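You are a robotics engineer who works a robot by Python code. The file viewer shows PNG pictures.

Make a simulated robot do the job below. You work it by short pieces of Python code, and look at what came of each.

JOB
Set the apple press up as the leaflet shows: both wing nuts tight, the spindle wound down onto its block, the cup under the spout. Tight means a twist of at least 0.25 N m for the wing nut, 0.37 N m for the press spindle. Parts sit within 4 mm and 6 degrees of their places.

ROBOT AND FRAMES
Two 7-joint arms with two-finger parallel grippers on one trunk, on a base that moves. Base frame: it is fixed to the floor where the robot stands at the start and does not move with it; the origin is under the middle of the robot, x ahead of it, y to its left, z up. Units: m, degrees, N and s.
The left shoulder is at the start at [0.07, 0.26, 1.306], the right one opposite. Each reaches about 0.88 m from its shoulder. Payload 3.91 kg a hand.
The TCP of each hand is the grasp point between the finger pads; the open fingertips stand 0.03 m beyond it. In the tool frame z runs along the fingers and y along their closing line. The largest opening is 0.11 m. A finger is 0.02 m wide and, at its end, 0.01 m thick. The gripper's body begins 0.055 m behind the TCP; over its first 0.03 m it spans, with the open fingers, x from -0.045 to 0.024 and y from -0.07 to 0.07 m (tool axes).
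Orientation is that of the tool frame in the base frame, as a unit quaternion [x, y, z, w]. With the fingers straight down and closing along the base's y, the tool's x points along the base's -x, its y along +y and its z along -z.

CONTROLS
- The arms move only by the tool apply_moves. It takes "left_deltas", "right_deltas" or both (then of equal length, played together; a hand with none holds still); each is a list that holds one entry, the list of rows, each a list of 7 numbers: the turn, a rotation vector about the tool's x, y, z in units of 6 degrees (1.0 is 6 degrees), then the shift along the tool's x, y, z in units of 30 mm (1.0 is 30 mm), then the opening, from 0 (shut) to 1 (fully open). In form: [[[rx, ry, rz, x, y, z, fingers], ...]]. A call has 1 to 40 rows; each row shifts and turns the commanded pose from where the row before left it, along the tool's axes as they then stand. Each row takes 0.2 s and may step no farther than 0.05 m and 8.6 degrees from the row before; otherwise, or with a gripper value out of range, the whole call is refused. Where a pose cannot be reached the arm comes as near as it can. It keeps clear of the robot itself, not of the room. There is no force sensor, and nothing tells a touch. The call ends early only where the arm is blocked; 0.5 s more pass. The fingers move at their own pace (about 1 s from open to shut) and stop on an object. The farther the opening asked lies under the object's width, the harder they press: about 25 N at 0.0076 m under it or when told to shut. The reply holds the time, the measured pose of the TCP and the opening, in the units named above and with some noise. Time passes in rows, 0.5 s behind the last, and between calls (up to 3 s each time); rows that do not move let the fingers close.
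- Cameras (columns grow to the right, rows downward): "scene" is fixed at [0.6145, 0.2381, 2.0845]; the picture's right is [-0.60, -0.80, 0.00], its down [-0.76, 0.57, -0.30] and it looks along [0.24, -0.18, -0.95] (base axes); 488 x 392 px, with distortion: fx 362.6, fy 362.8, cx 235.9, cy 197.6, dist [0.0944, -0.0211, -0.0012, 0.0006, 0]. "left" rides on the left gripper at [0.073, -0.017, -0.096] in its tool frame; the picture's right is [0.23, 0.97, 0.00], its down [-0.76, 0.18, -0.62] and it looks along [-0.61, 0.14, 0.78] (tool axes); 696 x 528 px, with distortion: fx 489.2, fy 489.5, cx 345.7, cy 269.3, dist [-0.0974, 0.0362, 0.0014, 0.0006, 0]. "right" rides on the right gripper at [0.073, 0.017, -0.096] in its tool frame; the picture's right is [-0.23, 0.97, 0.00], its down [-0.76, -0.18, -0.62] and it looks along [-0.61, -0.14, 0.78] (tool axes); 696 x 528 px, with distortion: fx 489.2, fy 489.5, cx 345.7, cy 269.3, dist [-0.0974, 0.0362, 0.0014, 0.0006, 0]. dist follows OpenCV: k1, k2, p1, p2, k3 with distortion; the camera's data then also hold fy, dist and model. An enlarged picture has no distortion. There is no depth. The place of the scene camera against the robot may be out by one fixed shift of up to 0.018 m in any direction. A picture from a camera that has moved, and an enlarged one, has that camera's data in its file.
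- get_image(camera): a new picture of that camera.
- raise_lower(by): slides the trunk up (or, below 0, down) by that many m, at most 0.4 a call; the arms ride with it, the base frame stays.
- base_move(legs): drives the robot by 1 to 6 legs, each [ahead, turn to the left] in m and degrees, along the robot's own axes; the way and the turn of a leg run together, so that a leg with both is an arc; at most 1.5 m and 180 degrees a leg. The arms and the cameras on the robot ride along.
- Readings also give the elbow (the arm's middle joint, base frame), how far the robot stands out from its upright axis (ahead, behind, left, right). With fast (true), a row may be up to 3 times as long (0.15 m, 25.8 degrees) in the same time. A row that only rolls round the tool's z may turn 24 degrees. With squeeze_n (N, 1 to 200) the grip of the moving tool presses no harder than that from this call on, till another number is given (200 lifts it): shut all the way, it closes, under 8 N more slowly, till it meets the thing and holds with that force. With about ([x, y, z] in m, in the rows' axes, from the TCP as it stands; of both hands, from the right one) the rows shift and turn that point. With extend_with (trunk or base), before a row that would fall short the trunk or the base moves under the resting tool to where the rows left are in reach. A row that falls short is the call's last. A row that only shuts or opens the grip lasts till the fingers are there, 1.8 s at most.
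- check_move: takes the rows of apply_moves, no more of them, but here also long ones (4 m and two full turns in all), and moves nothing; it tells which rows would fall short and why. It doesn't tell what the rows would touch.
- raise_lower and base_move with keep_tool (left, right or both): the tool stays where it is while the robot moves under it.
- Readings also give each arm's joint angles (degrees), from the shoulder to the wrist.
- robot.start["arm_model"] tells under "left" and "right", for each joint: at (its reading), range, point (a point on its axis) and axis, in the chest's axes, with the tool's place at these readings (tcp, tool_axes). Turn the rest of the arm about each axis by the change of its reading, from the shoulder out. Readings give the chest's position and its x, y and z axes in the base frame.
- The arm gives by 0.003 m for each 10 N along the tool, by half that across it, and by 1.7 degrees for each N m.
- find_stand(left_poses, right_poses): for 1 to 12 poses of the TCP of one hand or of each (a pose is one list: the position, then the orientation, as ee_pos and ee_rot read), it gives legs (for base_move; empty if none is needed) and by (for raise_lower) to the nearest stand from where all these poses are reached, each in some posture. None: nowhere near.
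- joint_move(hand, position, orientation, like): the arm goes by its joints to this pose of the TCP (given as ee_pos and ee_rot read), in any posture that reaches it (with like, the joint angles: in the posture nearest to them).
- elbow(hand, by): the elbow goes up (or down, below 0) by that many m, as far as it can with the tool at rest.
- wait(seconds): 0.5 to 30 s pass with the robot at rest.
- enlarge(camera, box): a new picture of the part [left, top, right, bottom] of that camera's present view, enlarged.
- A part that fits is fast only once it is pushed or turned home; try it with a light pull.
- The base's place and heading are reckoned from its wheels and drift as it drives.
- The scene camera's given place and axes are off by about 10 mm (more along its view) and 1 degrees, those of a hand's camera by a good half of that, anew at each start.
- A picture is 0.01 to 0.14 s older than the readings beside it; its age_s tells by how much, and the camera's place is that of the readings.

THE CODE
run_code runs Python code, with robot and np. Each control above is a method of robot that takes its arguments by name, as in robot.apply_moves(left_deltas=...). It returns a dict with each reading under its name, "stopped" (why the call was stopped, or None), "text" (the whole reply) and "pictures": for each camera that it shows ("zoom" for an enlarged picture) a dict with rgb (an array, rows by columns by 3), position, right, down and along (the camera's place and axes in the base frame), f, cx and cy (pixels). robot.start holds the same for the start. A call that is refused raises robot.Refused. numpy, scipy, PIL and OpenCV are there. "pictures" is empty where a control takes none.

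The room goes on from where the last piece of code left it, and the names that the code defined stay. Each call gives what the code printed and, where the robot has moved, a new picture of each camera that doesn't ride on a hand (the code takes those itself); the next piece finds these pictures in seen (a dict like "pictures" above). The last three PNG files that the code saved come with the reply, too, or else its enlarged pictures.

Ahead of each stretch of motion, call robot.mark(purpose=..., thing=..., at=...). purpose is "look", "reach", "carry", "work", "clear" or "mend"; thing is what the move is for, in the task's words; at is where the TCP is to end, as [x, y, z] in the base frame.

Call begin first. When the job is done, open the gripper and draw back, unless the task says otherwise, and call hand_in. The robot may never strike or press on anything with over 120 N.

Request:
begin()

```text
The code runs in /workdir/runs/start0.
time: 0.0
left_ee_pos: [0.5766, 0.2609, 1.1255]
left_ee_rot: [-0.001, 1.0, 0.0, 0.0]
left_opening: 0.1099
left_joint angles: [108.5, 29.5, -106.5, 87.1, -83.6, 16.3, 146.2]
left_elbow: [0.3977, 0.4202, 1.4045]
right_ee_pos: [0.4127, -0.1974, 1.1892]
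right_ee_rot: [0.002, 1.0, 0.0, 0.001]
right_opening: 0.1099
right_joint angles: [124.8, 31.1, -104.7, 128.7, -74.2, 25.4, -172.5]
right_elbow: [0.3512, -0.4312, 1.4935]
trunk travel left (down, up): [-0.816, 0.124]
robot x, y, heading: [0.0026, -0.002, 0.1]
stands out: [0.63, 0.284, 0.499, 0.5]
chest position: [0.0001, -0.0003, 1.3067]
chest axes: [[1.0, 0.0, -0.0002], [0.0, 1.0, 0.0], [0.0002, 0.0, 1.0]]
at 0 s; pictures: scene
```

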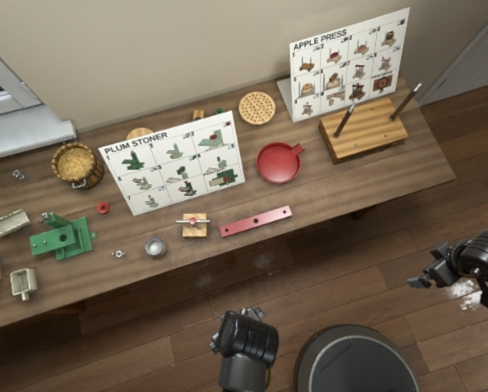

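```python
from PIL import Image
print(robot.start.keys())
print({k:v for k,v in robot.start['pictures']['scene'].items() if k!='rgb'})
r=robot.enlarge(camera='scene',box=[280,0,420,130])
Image.fromarray(r['pictures']['zoom']['rgb']).save('a.png')
print(r['text']); print({k:v for k,v in r['pictures']['zoom'].items() if k!='rgb'}, r['pictures']['zoom']['rgb'].shape)
r=robot.enlarge(camera='scene',box=[120,80,320,270])
Image.fromarray(r['pictures']['zoom']['rgb']).save('b.png')
r=robot.enlarge(camera='scene',box=[0,110,200,310])
Image.fromarray(r['pictures']['zoom']['rgb']).save('c.png')
print(robot.start['arm_model'])
```

```text
dict_keys(['stopped', 'text', 'time', 'left_ee_pos', 'left_ee_rot', 'left_opening', 'left_joint angles', 'left_elbow', 'right_ee_pos', 'right_ee_rot', 'right_opening', 'right_joint angles', 'right_elbow', 'trunk travel left (down, up)', 'robot x, y, heading', 'stands out', 'chest position', 'chest axes', 'pictures', 'arm_model'])
{'position': array([0.6145, 0.2381, 2.0845]), 'right': array([-0.6023, -0.7982,  0.    ]), 'down': array([-0.761 ,  0.5742, -0.302 ]), 'along': array([ 0.241 , -0.1819, -0.9533]), 'f': 362.6, 'cx': 235.9, 'cy': 197.6, 'fy': 362.8, 'dist': array([ 0.0944, -0.0211, -0.0012,  0.0006,  0.    ]), 'model': 'radial', 'age_s': 0.043}
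3.10 times; it has an f, cx and cy of its own
{'position': array([0.6145, 0.2381, 2.0845]), 'right': array([-0.6023, -0.7982,  0.    ]), 'down': array([-0.761 ,  0.5742, -0.302 ]), 'along': array([ 0.241 , -0.1819, -0.9533]), 'f': 1124.0, 'cx': -100.6, 'cy': 595.4, 'age_s': 0.043} (392, 488, 3)
{'left': {'at': [108.46, 29.46, -106.51, 87.07, -83.65, 16.35, 146.2], 'range': [[-66.0, 170.0], [-23.0, 147.0], [-147.0, 147.0], [2.0, 144.0], [-84.0, 84.0], [-115.0, 115.0], [-172.0, 172.0]], 'point': [[0.0698, 0.1878, 0.0001], [0.0698, 0.2601, 0.0001], [0.1635, 0.316, 0.0314], [0.3989, 0.4204, 0.1008], [0.558, 0.2493, 0.0849], [0.5761, 0.2614, 0.0105], [0.5761, 0.2614, -0.0445]], 'axis': [[0.0, -1.0, 0.0], [-0.3169, 0.0, 0.9485], [-0.8258, -0.4919, -0.2759], [0.1712, 0.2475, -0.9536], [-0.7973, -0.5339, -0.2817], [-0.5564, 0.8309, -0.0002], [-0.0003, 0.0001, 1.0]], 'slides': [False, False, False, False, False, False, False], 'tcp': [0.5762, 0.2614, -0.1795], 'tool_axes': [[-1.0, -0.0001, -0.0003], [-0.0001, 1.0, -0.0001], [0.0003, -0.0001, -1.0]]}, 'right': {'at': [124.8, 31.09, -104.67, 128.72, -74.19, 25.36, -172.46], 'range': [[-66.0, 170.0], [-23.0, 147.0], [-147.0, 147.0], [2.0, 144.0], [-84.0, 84.0], [-115.0, 115.0], [-172.0, 172.0]], 'point': [[0.0698, -0.1878, 0.0001], [0.0698, -0.2602, 0.0001], [0.1496, -0.3188, 0.0556], [0.353, -0.4299, 0.1875], [0.3791, -0.2013, 0.1438], [0.4122, -0.1971, 0.0738], [0.4123, -0.197, 0.0188]], 'axis': [[0.0, -1.0, 0.0], [0.5709, 0.0, -0.821], [0.7031, -0.5164, 0.4889], [-0.4449, 0.2169, 0.8689], [0.8955, 0.1153, 0.4298], [-0.1279, 0.9918, 0.0004], [0.0015, 0.0006, -1.0]], 'slides': [False, False, False, False, False, False, False], 'tcp': [0.4125, -0.1969, -0.1162], 'tool_axes': [[-1.0, 0.0034, -0.0015], [0.0034, 1.0, 0.0006], [0.0015,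 0.0006, -1.0]]}}
at 0 s; pictures: a.png, b.png, c.png
```

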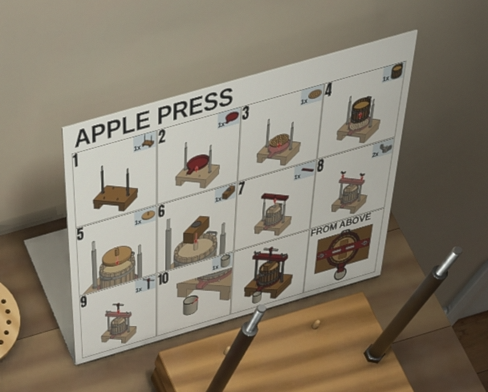

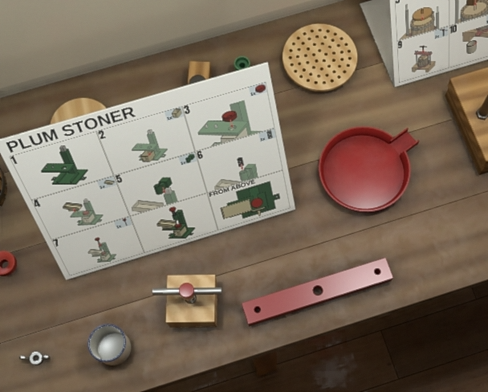

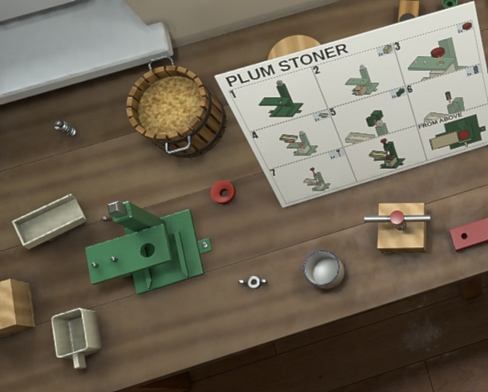

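```python
def zoom(cam,box,name=None,scale=2):
    r=robot.enlarge(camera=cam,box=box)
    p=r['pictures']['zoom']
    if name:
        im=Image.fromarray(p['rgb']); im=im.resize((int(im.width*scale),int(im.height*scale)),Image.LANCZOS); im.save(name)
    return p
zoom('scene',[285,25,355,90],'a.png')
zoom('scene',[340,10,410,75],'b.png')
zoom('scene',[285,65,355,125],'c.png')
```

```text
at 0 s; pictures: a.png, b.png, c.png
```

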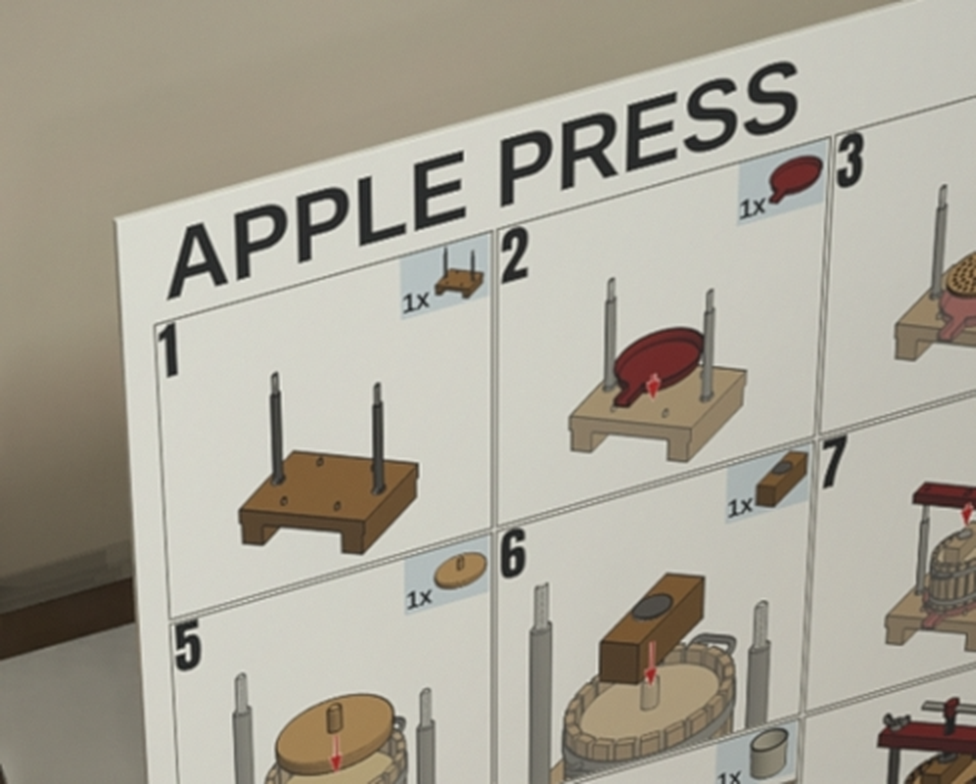

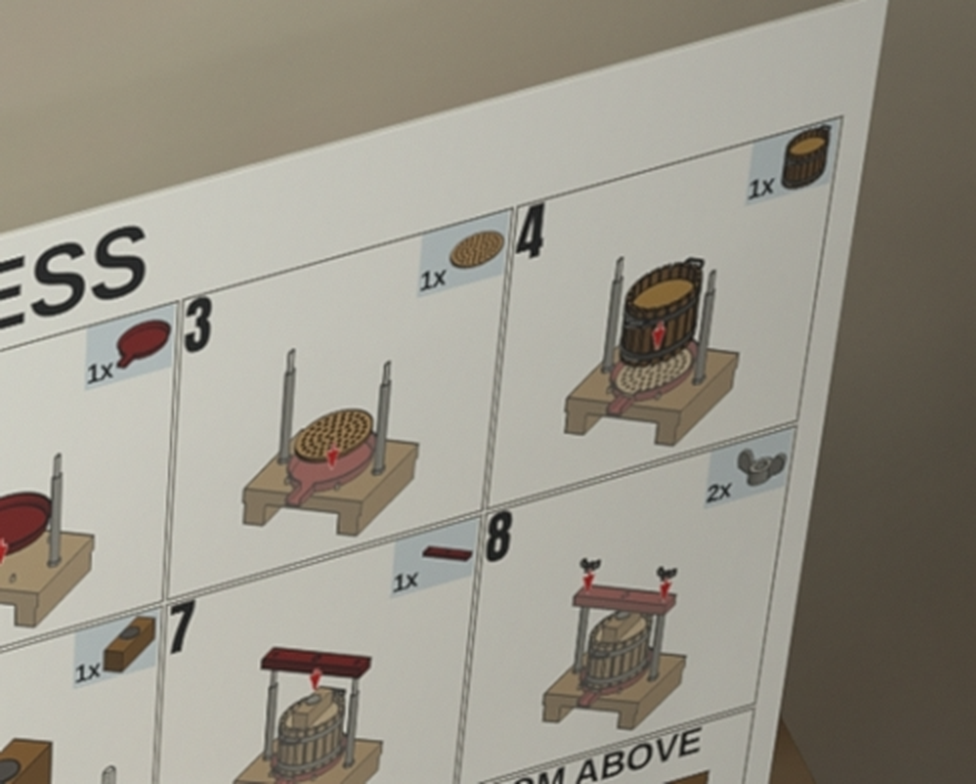

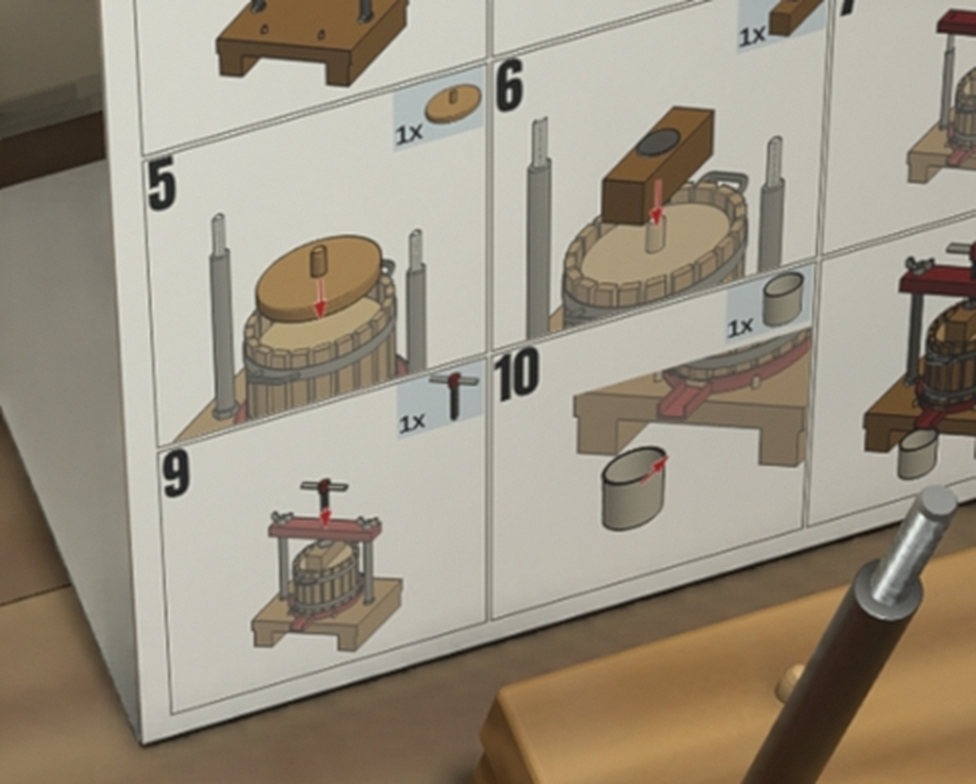

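```python
zoom('scene',[335,48,405,110],'a.png')
zoom('scene',[310,75,430,175],'b.png')
zoom('scene',[110,85,290,160],'c.png')
```

```text
at 0 s; pictures: a.png, b.png, c.png
```

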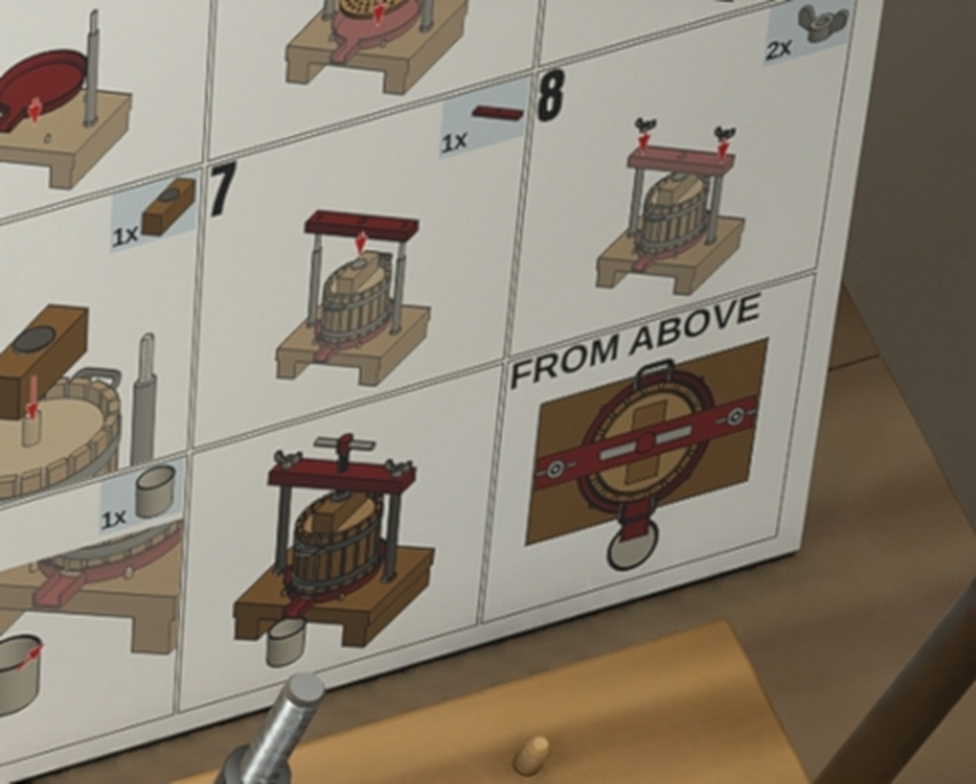

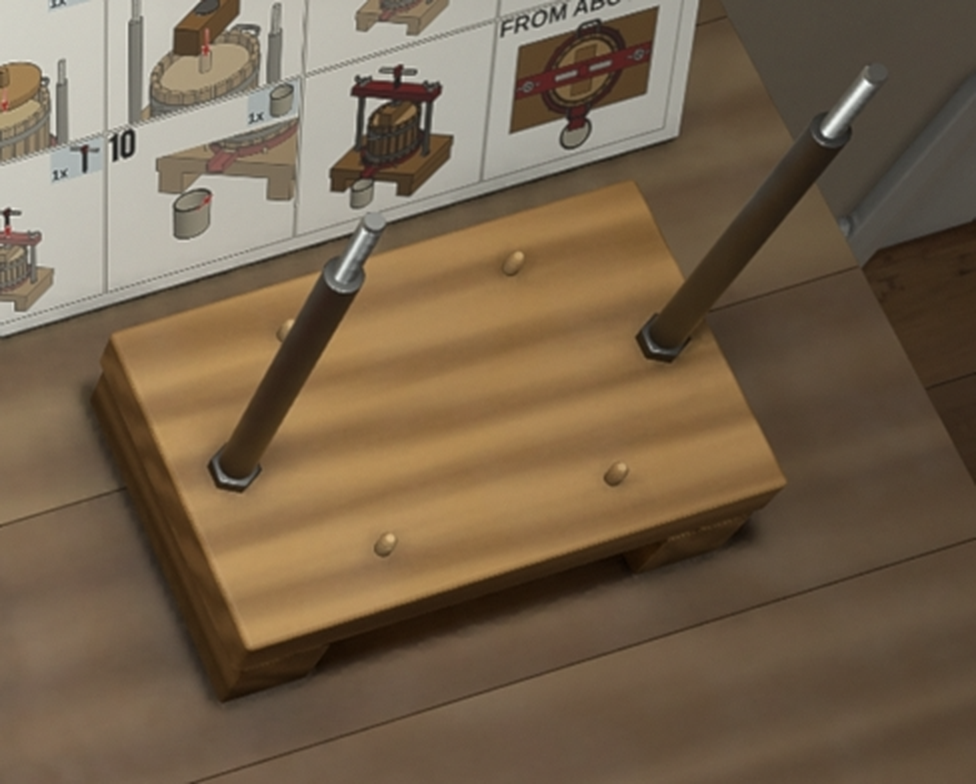

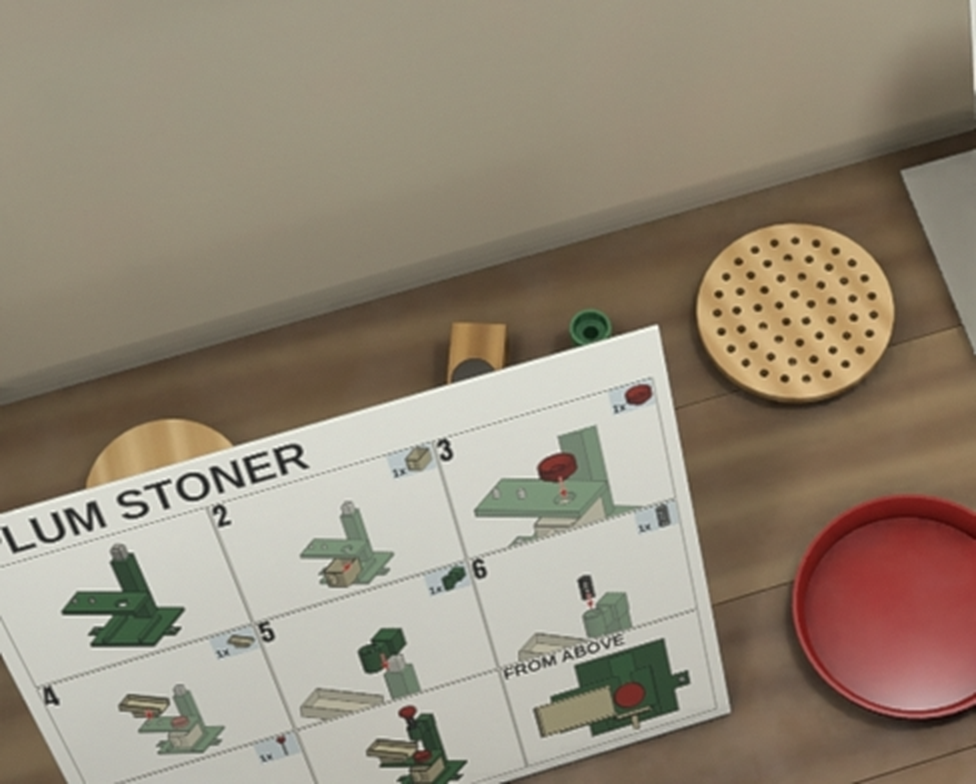

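```python
import cv2
from scipy.spatial.transform import Rotation as Rot
def img(cam,name=None):
    r=robot.get_image(camera=cam); p=r['pictures'][cam]
    if name: Image.fromarray(p['rgb']).save(name)
    return p
L0=img('left','a.png'); R0=img('right','b.png')
S0=img('scene')
Image.fromarray(S0['rgb']).resize((1464,1176),Image.LANCZOS).save('c.png')
print({k:v for k,v in L0.items() if k!='rgb'})
```

```text
{'position': array([0.5056, 0.2443, 1.2211]), 'right': array([-0.227 ,  0.9739, -0.0019]), 'down': array([0.7613, 0.1786, 0.6233]), 'along': array([ 0.6074,  0.1401, -0.7819]), 'f': 489.2, 'cx': 345.7, 'cy': 269.3, 'fy': 489.5, 'dist': array([-0.0974,  0.0362,  0.0014,  0.0006,  0.    ]), 'model': 'radial', 'age_s': 0.039}
at 0 s; pictures: a.png, b.png, c.png
```

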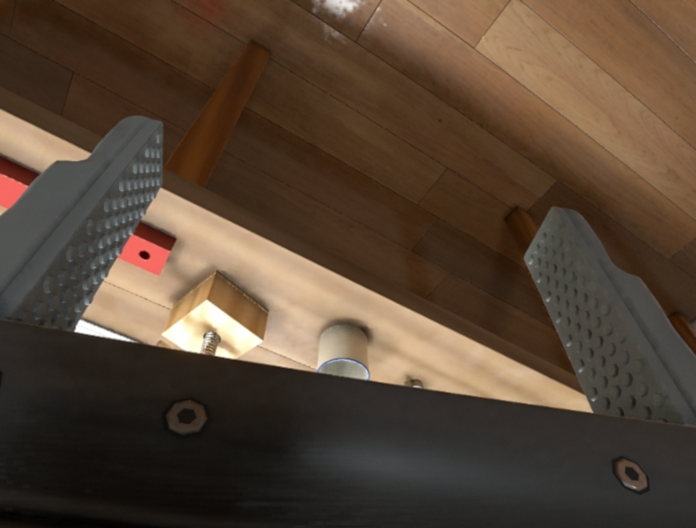

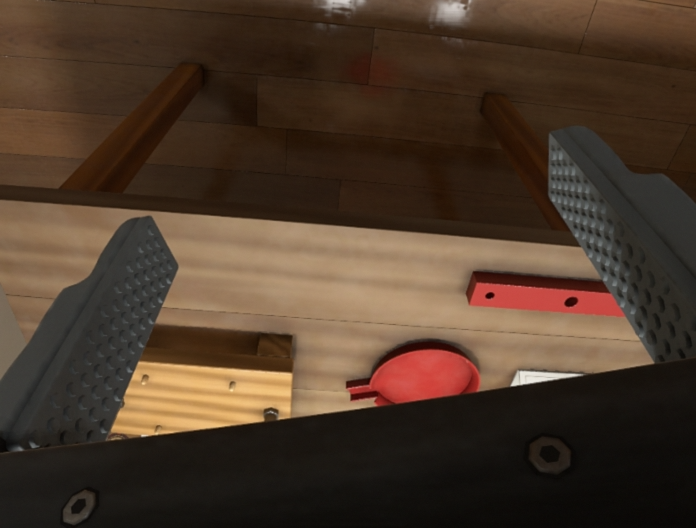

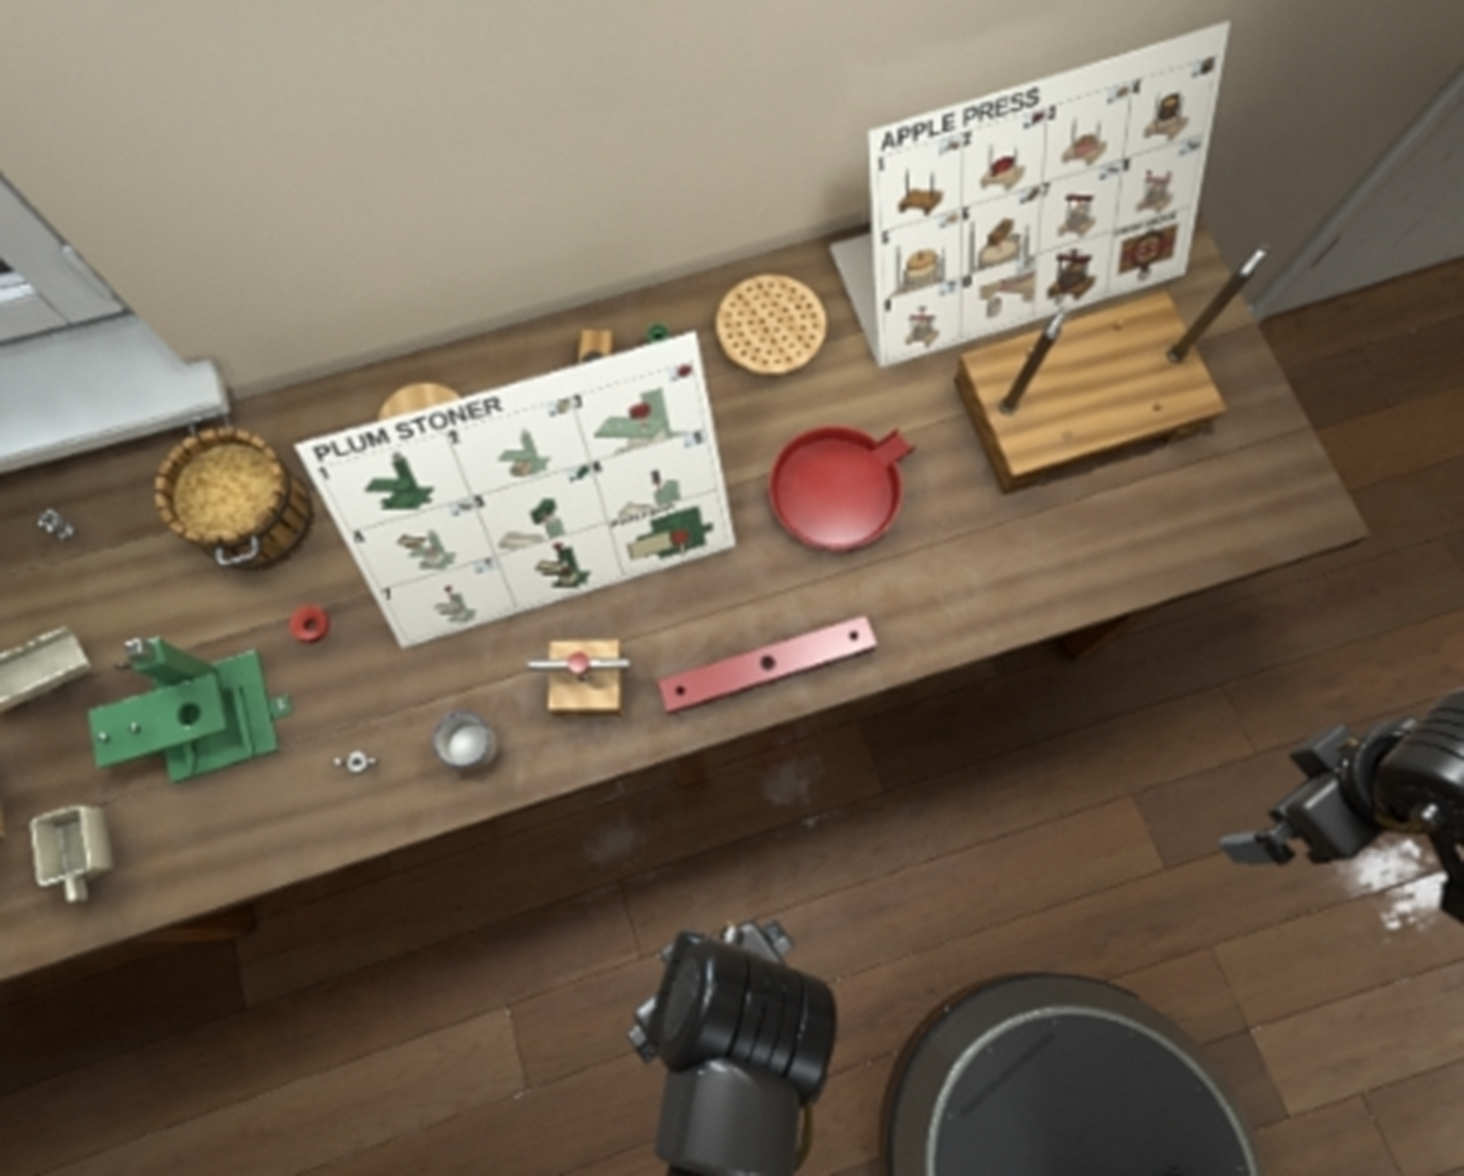

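```python
def K_of(p):
    return np.array([[p['f'],0,p['cx']],[0,p.get('fy',p['f']),p['cy']],[0,0,1.]]), np.array(p.get('dist',np.zeros(5)),float)
def Rc(p):
    M=np.array([p['right'],p['down'],p['along']]).T
    u,s,vt=np.linalg.svd(M); return u@vt
def ray(p,uv):
    K,d=K_of(p)
    n=cv2.undistortPointsIter(np.array([[uv]],float),K,d,None,None,(3,50,1e-9))[0,0]
    v=Rc(p)@np.array([n[0],n[1],1.]); return np.array(p['position'],float),v/np.linalg.norm(v)
def onz(p,uv,z):
    o,v=ray(p,uv); return o+v*(z-o[2])/v[2]
def proj(p,X):
    X=np.atleast_2d(np.array(X,float)); K,d=K_of(p)
    c=(X-p['position'])@Rc(p)
    return cv2.projectPoints(c,np.zeros(3),np.zeros(3),K,d)[0].reshape(-1,2)
def tri(*obs):
    A=np.zeros((3,3));b=np.zeros(3);rs=[]
    for p,uv in obs:
        o,v=ray(p,uv);M=np.eye(3)-np.outer(v,v);A+=M;b+=M@o;rs.append((o,M))
    X=np.linalg.solve(A,b); return X,[round(float(np.linalg.norm(M@(X-o))),4) for o,M in rs]
np.set_printoptions(precision=4,suppress=True,linewidth=150)
s3=lambda u,v:((u+.5)/3-.5,(v+.5)/3-.5)
print('bar hole R',tri((S0,s3(853,635)),(R0,(489.5,295))))
print('bar hole M',tri((S0,s3(767,662)),(R0,(571,301))))
print('bar hole L',tri((S0,s3(680,690)),(L0,(144,254))))
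print('base corner',tri((S0,s3(1010,474)),(R0,(292,372))))
print('base foot',tri((S0,s3(1005,490)),(R0,(294,335))))
print('cup rim',tri((S0,s3(464,741)),(L0,(343,372))))
print('nut',tri((S0,s3(356,762)),(L0,(414,385))))
```

```text
bar hole R (array([ 0.7837, -0.1021,  0.8267]), [0.007, 0.007])
bar hole M (array([0.818 , 0.0009, 0.8293]), [0.0076, 0.0076])
bar hole L (array([0.8649, 0.096 , 0.7957]), [0.0029, 0.0029])
base corner (array([ 0.8245, -0.3723,  0.8624]), [0.0047, 0.0047])
base foot (array([ 0.8213, -0.3783,  0.8   ]), [0.0101, 0.0101])
cup rim (array([0.9548, 0.3376, 0.8421]), [0.0072, 0.0072])
nut (array([1.0239, 0.4551, 0.7887]), [0.0074, 0.0074])
at 0 s; pictures: none, as the robot has not moved
```

```python
ZT=0.795
pts={'bench FR':(1367,535),'bench FL':(0,978),'bench BR':(1211,237),'bench B':(230,398),'tray':(835,490),'drain':(771,327),'block':(596,350),'lid':(420,420),'basket foot':(252,508),'cup':(470,745),'nut':(356,762),'holder':(585,680),'bar':(767,664),'leafP L':(403,646),'leafP R':(735,546),'leafA L':(882,366),'leafA R':(1186,274),'leafA back':(830,244),'green':(657,333),'spring':(55,524),'red ring':(309,623)}
for k,v in pts.items(): print(k,onz(S0,s3(*v),ZT))
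def ortho(p,z,xr,yr,res=0.001):
    xs=np.arange(xr[1],xr[0],-res); ys=np.arange(yr[1],yr[0],-res)
    Y,X=np.meshgrid(ys,xs); P=np.stack([X,Y,np.full_like(X,z)],-1).reshape(-1,3)
    c=(P-p['position'])@Rc(p); K,d=K_of(p)
    x=c[:,0]/c[:,2];y=c[:,1]/c[:,2];r2=x*x+y*y
    k=1+d[0]*r2+d[1]*r2*r2+d[4]*r2**3
    xd=x*k+2*d[2]*x*y+d[3]*(r2+2*x*x); yd=y*k+d[2]*(r2+2*y*y)+2*d[3]*x*y
    u=(K[0,0]*xd+K[0,2]);v=(K[1,1]*yd+K[1,2]); bad=(c[:,2]<=0)|(r2>1.5);u[bad]=-9
    return cv2.remap(p['rgb'],u.reshape(X.shape).astype('f4'),v.reshape(X.shape).astype('f4'),cv2.INTER_CUBIC)
o=ortho(S0,ZT,(0.3,1.7),(-0.9,1.1),0.0015)
for x in np.arange(0.4,1.7,0.2):
    r_=int((1.7-x)/0.0015); cv2.line(o,(0,r_),(o.shape[1],r_),(0,255,255),1); cv2.putText(o,'%.1f'%x,(2,r_-2),0,0.5,(255,255,0))
for y in np.arange(-0.8,1.1,0.2):
    c_=int((1.1-y)/0.0015); cv2.line(o,(c_,0),(c_,o.shape[0]),(0,255,255),1); cv2.putText(o,'%.1f'%y,(c_+2,12),0,0.5,(255,255,0))
Image.fromarray(o).save('a.png')
zoom('scene',[0,150,70,210],'b.png')
zoom('scene',[100,195,220,290],'c.png')
```

```text
bench FR [ 0.5144 -0.6973  0.795 ]
bench FL [1.0538 0.8646 0.795 ]
bench BR [ 0.9349 -0.85    0.795 ]
bench B [1.5245 0.3263 0.795 ]
tray [ 0.9543 -0.2207  0.795 ]
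drain [ 1.1892 -0.3     0.795 ]
block [ 1.3021 -0.0929  0.795 ]
lid [1.3548 0.1488 0.795 ]
basket foot [1.3757 0.3819 0.795 ]
cup [0.9609 0.331  0.795 ]
nut [1.0245 0.4472 0.795 ]
holder [0.9434 0.1776 0.795 ]
bar [ 0.8262 -0.0106  0.795 ]
leafP L [1.1113 0.3291 0.795 ]
leafP R [ 0.971  -0.0725  0.795 ]
leafA L [ 1.0545 -0.3808  0.795 ]
leafA R [ 0.9138 -0.7854  0.795 ]
leafA back [ 1.2408 -0.4421  0.795 ]
green [ 1.2739 -0.1728  0.795 ]
spring [1.4973 0.5812 0.795 ]
red ring [1.2041 0.4036 0.795 ]
at 0 s; pictures: a.png, b.png, c.png
```

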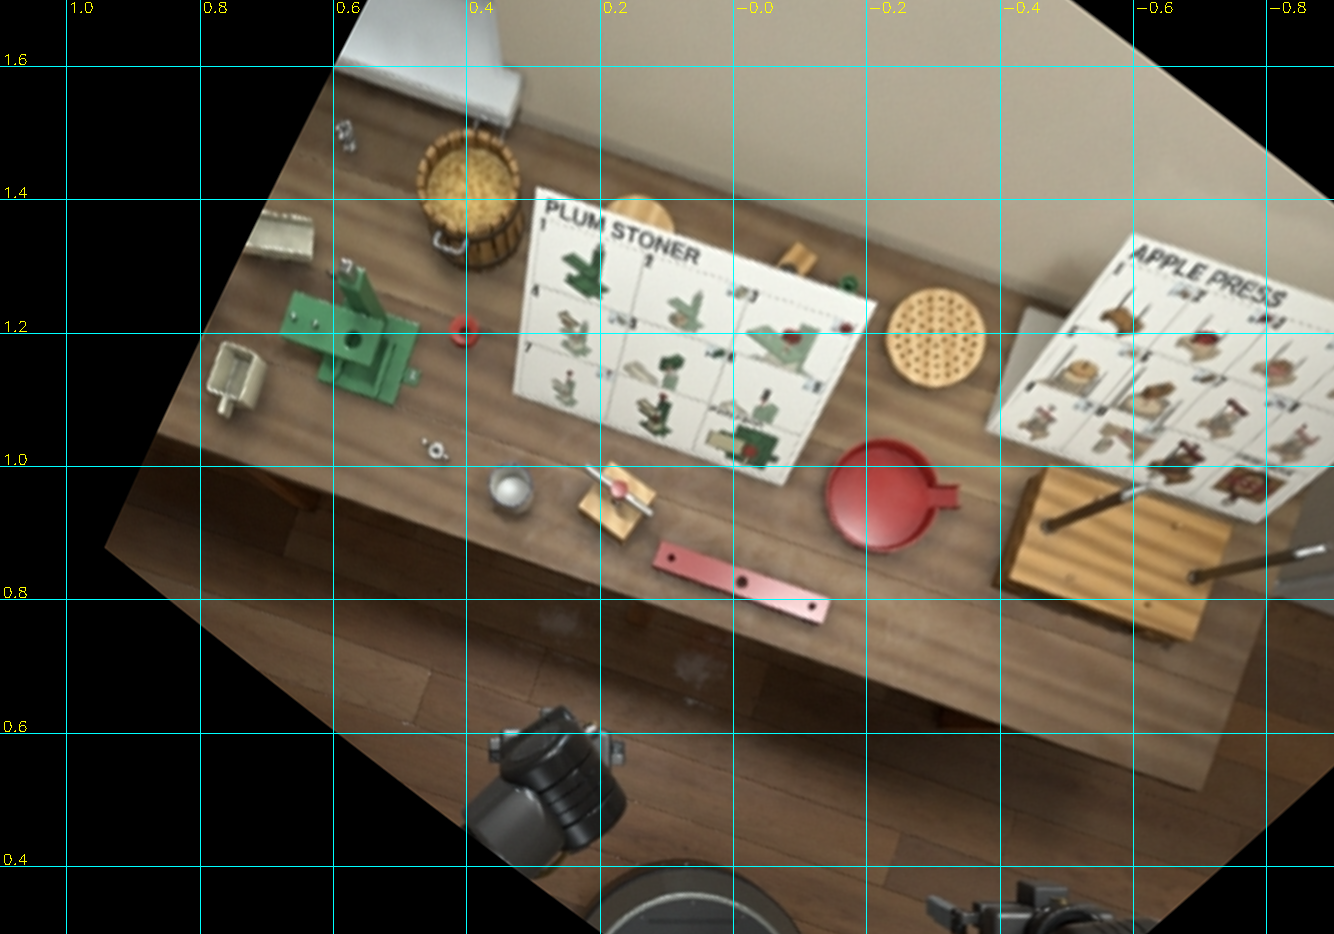

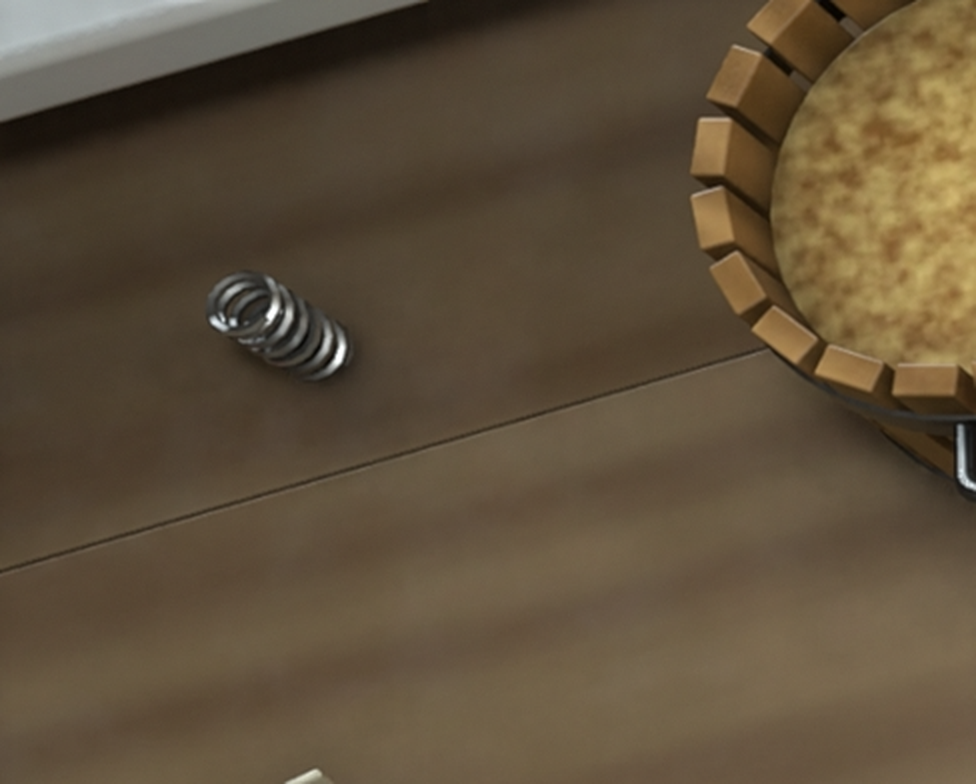

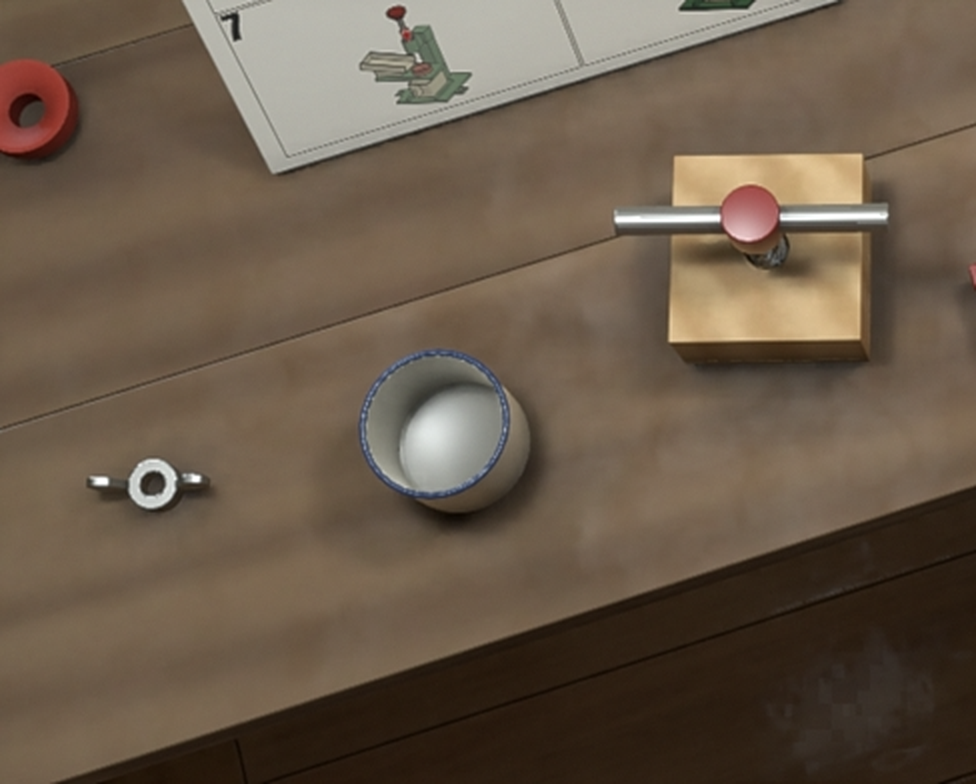

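```python
import time
zoom('scene',[225,80,295,136],'a.png')
zoom('scene',[245,130,325,194],'b.png')
zoom('scene',[38,128,120,196],'c.png')
```

```text
at 0 s; pictures: a.png, b.png, c.png
```

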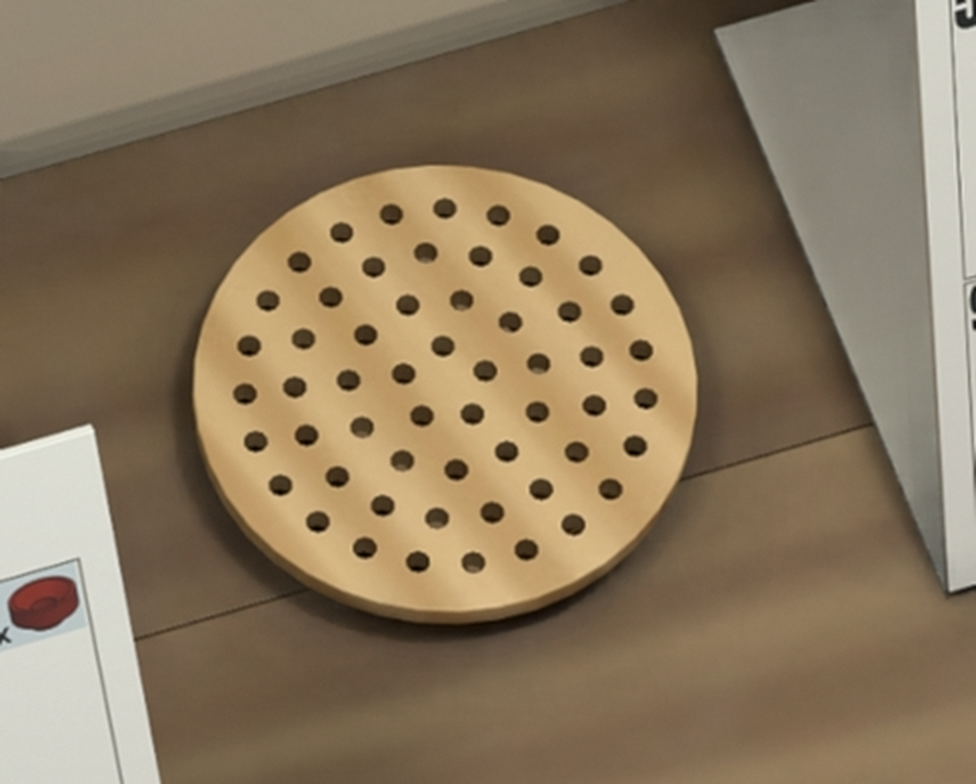

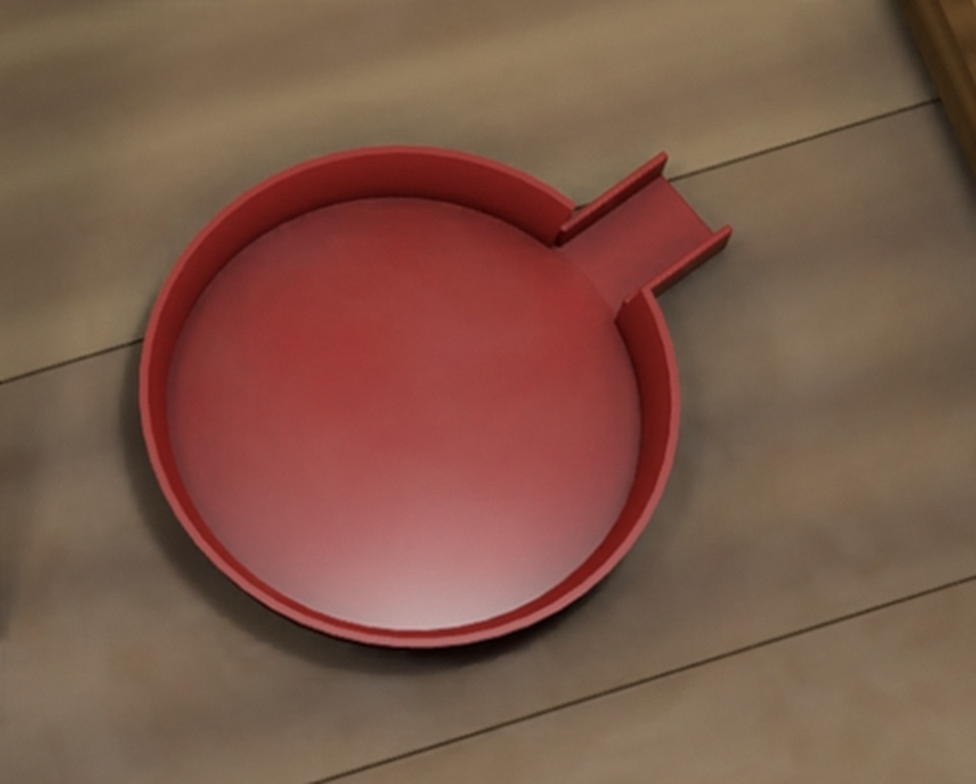

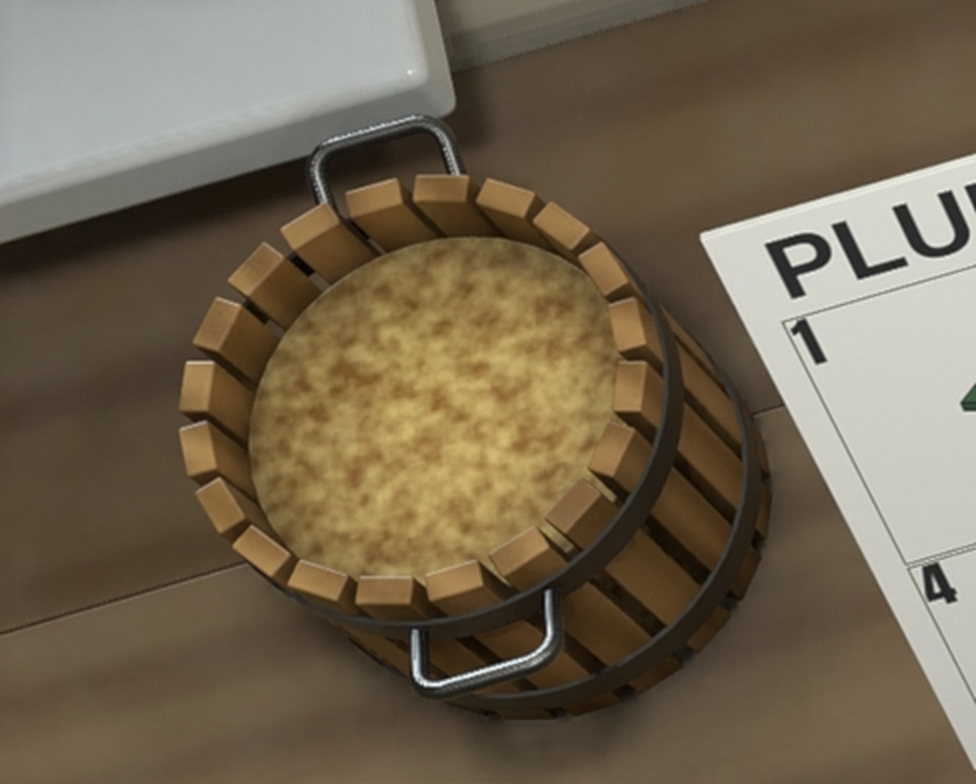

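```python
TH=np.radians(-19.05)
U=np.array([np.cos(TH),np.sin(TH),0]);V=np.array([-np.sin(TH),np.cos(TH),0]);Z=np.array([0,0,1.])
def uv(P): P=np.array(P,float); return np.array([P@U,P@V,P[2]])
def W(u,v,z): return u*U+v*V+z*Z
print('legs',uv(onz(R0,(195,75),0)),uv(onz(R0,(493,103),0)),uv(onz(L0,(258,48),0)),uv(onz(L0,(518,214),0)),uv(onz(L0,(682,318),0)))
print('edge R',uv(onz(R0,(0,199),ZT)),uv(onz(R0,(570,245),ZT)),'edge L',uv(onz(L0,(0,108),ZT)),uv(onz(L0,(580,392),ZT)))
# leaflets: top corners assumed at the same v as the bottom corners
def onv(p,px,v):
    o,d=ray(p,px); t=(v-o@V)/(d@V); return uv(o+t*d)
for n,top,bot in [('PL',(296,444),(403,646)),('PR',(694,332),(735,546)),('AL',(868,129),(882,366)),('AR',(1229,21),(1186,274))]:
    b=uv(onz(S0,s3(*bot),ZT)); print(n,b,onv(S0,s3(*top),b[1]))
for z in (0.1,0.2,0.3,0.4):
    print(z,[onz(S0,s3(*q),z)[:2] for q in [(885,1140),(915,1040),(980,982),(1070,978),(1160,1030),(1250,1150)]])
print('sill',uv(onz(S0,s3(215,362),0.9)),uv(onz(S0,s3(228,400),0.9)),uv(onz(S0,s3(0,455),0.9)))
AM=robot.start['arm_model']
def fk(hand,q,chest=np.zeros(3),Rch=np.eye(3),full=False):
    m=AM[hand]; R=np.eye(3);t=np.zeros(3);P=[];A=[]
    for i in range(7):
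        p=np.array(m['point'][i]);a=np.array(m['axis'][i]);a=a/np.linalg.norm(a)
        P.append(R@p+t);A.append(R@a)
        Ri=Rot.from_rotvec(a*np.radians(q[i]-m['at'][i])).as_matrix()
        t=R@(p-Ri@p)+t;R=R@Ri
    tcp=R@np.array(m['tcp'])+t;Rt=R@np.array(m['tool_axes']).T
    if full: return chest+Rch@tcp,Rch@Rt,chest+np.array(P)@Rch.T,np.array(A)@Rch.T
    return chest+Rch@tcp,Rch@Rt
for h in('left','right'):
    t,R,P,A=fk(h,np.zeros(7),full=True);print(h,t,'\n',P,'\n',A)
```

```text
legs [ 0.7953 -0.4082  0.    ] [0.7933 0.3828 0.    ] [0.7631 0.3752 0.    ] [0.7737 1.232  0.    ] [0.7639 2.0589 0.    ]
edge R [ 0.7013 -0.441   0.795 ] [0.7026 0.2573 0.795 ] edge L [0.6949 0.2057 0.795 ] [0.6969 0.9798 0.795 ]
PL [0.943  0.6738 0.795 ] [1.0889 0.6738 1.0676]
PR [0.9415 0.2484 0.795 ] [1.1001 0.2484 1.0494]
AL [ 1.121  -0.0158  0.795 ] [ 1.2814 -0.0158  1.0511]
AR [ 1.1201 -0.4442  0.795 ] [ 1.2764 -0.4442  1.058 ]
0.1 [array([0.2038, 0.1907]), array([0.2857, 0.0552]), array([ 0.2885, -0.0917]), array([ 0.2043, -0.2175]), array([ 0.06  , -0.2804]), array([-0.1452, -0.2684])]
0.2 [array([0.2245, 0.1931]), array([0.3023, 0.0644]), array([ 0.3049, -0.0751]), array([ 0.225 , -0.1945]), array([ 0.088 , -0.2543]), array([-0.1069, -0.2429])]
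0.3 [array([0.2452, 0.1954]), array([0.3188, 0.0737]), array([ 0.3213, -0.0585]), array([ 0.2457, -0.1716]), array([ 0.1159, -0.2282]), array([-0.0686, -0.2173])]
0.4 [array([0.2659, 0.1978]), array([0.3354, 0.0829]), array([ 0.3378, -0.0419]), array([ 0.2663, -0.1486]), array([ 0.1439, -0.2021]), array([-0.0303, -0.1918])]
sill [1.3189 0.7823 0.9   ] [1.2649 0.7778 0.9   ] [1.2697 1.0327 0.9   ]
left [ 0.0702  0.2603 -0.8779] 
 [[ 0.0698  0.1878  0.0001]
 [ 0.0698  0.2601  0.0001]
 [ 0.0698  0.2602 -0.1134]
 [ 0.1009  0.2603 -0.3783]
 [ 0.07    0.2602 -0.6104]
 [ 0.07    0.2602 -0.6879]
 [ 0.0701  0.2602 -0.7429]] 
 [[ 0.     -1.      0.    ]
 [ 1.      0.      0.0003]
 [-0.0003 -0.0001  1.    ]
 [-0.0001 -1.     -0.0001]
 [ 1.     -0.0001  0.0003]
 [-0.     -1.     -0.0001]
 [-0.0003 -0.0001  1.    ]]
right [ 0.07   -0.2601 -0.878 ] 
 [[ 0.0698 -0.1878  0.0001]
 [ 0.0698 -0.2602  0.0001]
 [ 0.0698 -0.2602 -0.1134]
 [ 0.1009 -0.2602 -0.3783]
 [ 0.07   -0.2602 -0.6104]
 [ 0.07   -0.2601 -0.688 ]
 [ 0.0699 -0.2602 -0.743 ]] 
 [[ 0.     -1.      0.    ]
 [-1.      0.     -0.0002]
 [ 0.0002 -0.     -1.    ]
 [ 0.     -1.      0.    ]
 [-1.     -0.0001 -0.0002]
 [ 0.0001 -1.     -0.0001]
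 [ 0.0003  0.0001 -1.    ]]
at 0 s; pictures: none, as the robot has not moved
```

```python
from scipy.optimize import least_squares
def Rz(d): return Rot.from_euler('z',d,degrees=True).as_matrix()
def down(az,tilt=0,taz=0):
    """bench-frame orientation: fingers down, camera side (tool x) at azimuth az; fingers tilted by tilt toward azimuth taz"""
    a=np.radians(az);x=np.array([np.cos(a),np.sin(a),0]);z=np.array([0,0,-1.]);R=np.array([x,np.cross(z,x),z]).T
    t=np.radians(taz);ax=np.cross(z,[np.cos(t),np.sin(t),0])
    return Rot.from_rotvec(ax*np.radians(tilt)).as_matrix()@R
def ik(hand,p,R,chest,Rch,q0,n=60,wmid=0.0):
    lim=np.array(AM[hand]['range']);q=np.clip(np.array(q0,float),lim[:,0]+1,lim[:,1]-1)
    for it in range(n):
        t,Rt,P,A=fk(hand,q,chest,Rch,True)
        e=np.r_[p-t,0.3*Rot.from_matrix(R@Rt.T).as_rotvec()]
        if np.linalg.norm(e)<2e-4 and (wmid==0 or it>25): break
        J=np.r_[np.cross(A,t-P).T,0.3*A.T]
        w=np.ones(7)
        for _ in range(3):
            Jw=J*w;Jp=Jw.T@np.linalg.inv(Jw@Jw.T+1e-4*np.eye(6));dq=Jp@e
            if wmid and it<25:
                s=(q-lim.mean(1))/(lim[:,1]-lim[:,0])*2
                dq=dq+(np.eye(7)-Jp@Jw)@(-wmid*s**5*w)
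            dq=np.degrees(dq*w);m=np.abs(dq).max()
            if m>15:dq*=15/m
            bad=((q+dq>lim[:,1])|(q+dq<lim[:,0]))&(w>0)
            if not bad.any():break
            w[bad]=0
        q=np.clip(q+dq,lim[:,0],lim[:,1])
    t,Rt,P,A=fk(hand,q,chest,Rch,True)
    return q,np.linalg.norm(np.r_[p-t,0.3*Rot.from_matrix(R@Rt.T).as_rotvec()]),P
def iks(hand,p,R,stand,N=8,show=True):
    chest=np.array([stand[0],stand[1],stand[3]]);Rch=Rz(stand[2]);lim=np.array(AM[hand]['range']);rng=np.random.default_rng(0);out=[]
    for i in range(N):
        q0=np.array([90,30,-90,70,-60,20,0.])+ (rng.normal(size=7)*[30,20,50,25,30,40,100] if i else 0)
        q,e,P=ik(hand,np.array(p,float),R,chest,Rch,q0,wmid=0.3)
        if e<1e-3: out.append((np.minimum(q-lim[:,0],lim[:,1]-q).min(),q,P))
    out.sort(key=lambda o:-o[0])
    if show:
        if out: print(hand,p,'margin %.0f'%out[0][0],out[0][1].round(0),'elbow',out[0][2][3].round(2),'j5',out[0][2][4].round(2),len(out))
        else: print(hand,p,'none')
    return out
for st in [(0.42,0,0,1.30),(0.42,0,0,1.2),(0.48,0.0,0,1.25)]:
    print(st)
    for az in (199,19):
        iks('right',(0.948,0.179,0.835),down(az),st); iks('right',(1.06,-0.233,0.90),down(az-109),st)
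```

```text
(0.42, 0, 0, 1.3)
right (0.948, 0.179, 0.835) none
right (1.06, -0.233, 0.9) margin 22 [  87.   14. -121.   55.  -62.   15. -134.] elbow [ 0.86 -0.33  1.26] j5 [ 1.05 -0.22  1.17] 7
right (0.948, 0.179, 0.835) none
right (1.06, -0.233, 0.9) margin 16 [  84.   15. -112.   52.  -68.    9.   40.] elbow [ 0.86 -0.33  1.25] j5 [ 1.05 -0.22  1.17] 6
(0.42, 0, 0, 1.2)
right (0.948, 0.179, 0.835) none
right (1.06, -0.233, 0.9) margin 18 [  99.   16. -122.   65.  -66.   20. -129.] elbow [ 0.86 -0.34  1.24] j5 [ 1.04 -0.22  1.16] 5
right (0.948, 0.179, 0.835) none
right (1.06, -0.233, 0.9) margin 14 [  97.   17. -117.   64.  -70.   17.   48.] elbow [ 0.86 -0.35  1.23] j5 [ 1.04 -0.22  1.16] 5
(0.48, 0.0, 0, 1.25)
right (0.948, 0.179, 0.835) none
right (1.06, -0.233, 0.9) margin 19 [  94.   24. -117.   82.  -65.    7. -121.] elbow [ 0.91 -0.39  1.26] j5 [ 1.05 -0.23  1.17] 5
right (0.948, 0.179, 0.835) none
right (1.06, -0.233, 0.9) margin 16 [  92.   24. -113.   81.  -68.    5.   58.] elbow [ 0.91 -0.39  1.25] j5 [ 1.05 -0.23  1.17] 5
at 0 s; pictures: none, as the robot has not moved
```

```python
def rmap(hand,dz,Rf,xs,ys):
    print('dz',dz,'   y:',' '.join('%5.2f'%y for y in ys))
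    for x in xs:
        row=[]
        for y in ys:
            best=-1
            for q0 in ([90,20,-100,70,-65,15,0],[70,10,-60,50,-40,0,0],[60,10,0,60,0,-60,0]):
                lim=np.array(AM[hand]['range']).copy()
                old=AM[hand]['range'][6];AM[hand]['range'][6]=[-900,900]
                q,e,P=ik(hand,np.array([x,y,dz]),Rf,np.zeros(3),np.eye(3),q0,n=45,wmid=0.3)
                AM[hand]['range'][6]=old
                if e<1e-3: best=max(best,np.minimum(q-lim[:,0],lim[:,1]-q)[:6].min());break
            row.append('%5.0f'%best if best>=0 else '    .')
        print('x %.2f         '%x,' '.join(row))
t0=time.time()
for dz in (-0.3,-0.45,-0.58):
    rmap('right',dz,down(0),[0.74,0.68,0.62,0.55,0.45,0.35],[0.2,0.1,0,-0.1,-0.26,-0.45,-0.6,-0.75])
print(time.time()-t0)
r=robot.get_image(camera='left');print(r.keys(),r['text'])
```

```text
dz -0.3    y:  0.20  0.10  0.00 -0.10 -0.26 -0.45 -0.60 -0.75
x 0.74              .     .     .     .    20     .     .     .
x 0.68              .     .     1    11    12     2     .     .
x 0.62              .     .     9    14    14    11    18     .
x 0.55              .     0    16    17    15    11     9     .
x 0.45              .     6    19    18    14     9     6     8
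x 0.35              .     4    17    12     3     4     1     2
dz -0.45    y:  0.20  0.10  0.00 -0.10 -0.26 -0.45 -0.60 -0.75
x 0.74              .     .     .     .     .     .     .     .
x 0.68              .     .     .     9     4    15     .     .
x 0.62              .     .     0    15    17    18     .     .
x 0.55              .     .    15    17    18    19    20     .
x 0.45              .     5    16    17    17    19    22    10
x 0.35              .     5    15    16    16    21    27    26
dz -0.58    y:  0.20  0.10  0.00 -0.10 -0.26 -0.45 -0.60 -0.75
x 0.74              .     .     .     .     .     .     .     .
x 0.68              .     .     .     .     .     .     .     .
x 0.62              .     .     .     .     3     .     .     .
x 0.55              .     .     4    23    25    29     .     .
x 0.45              .     4    18    20    25    31    34     .
x 0.35              .     7    16    18    25    36    41    14
15.643655061721802
dict_keys(['stopped', 'text', 'taken', 'pictures']) taken
at 0 s; pictures: none, as the robot has not moved
```

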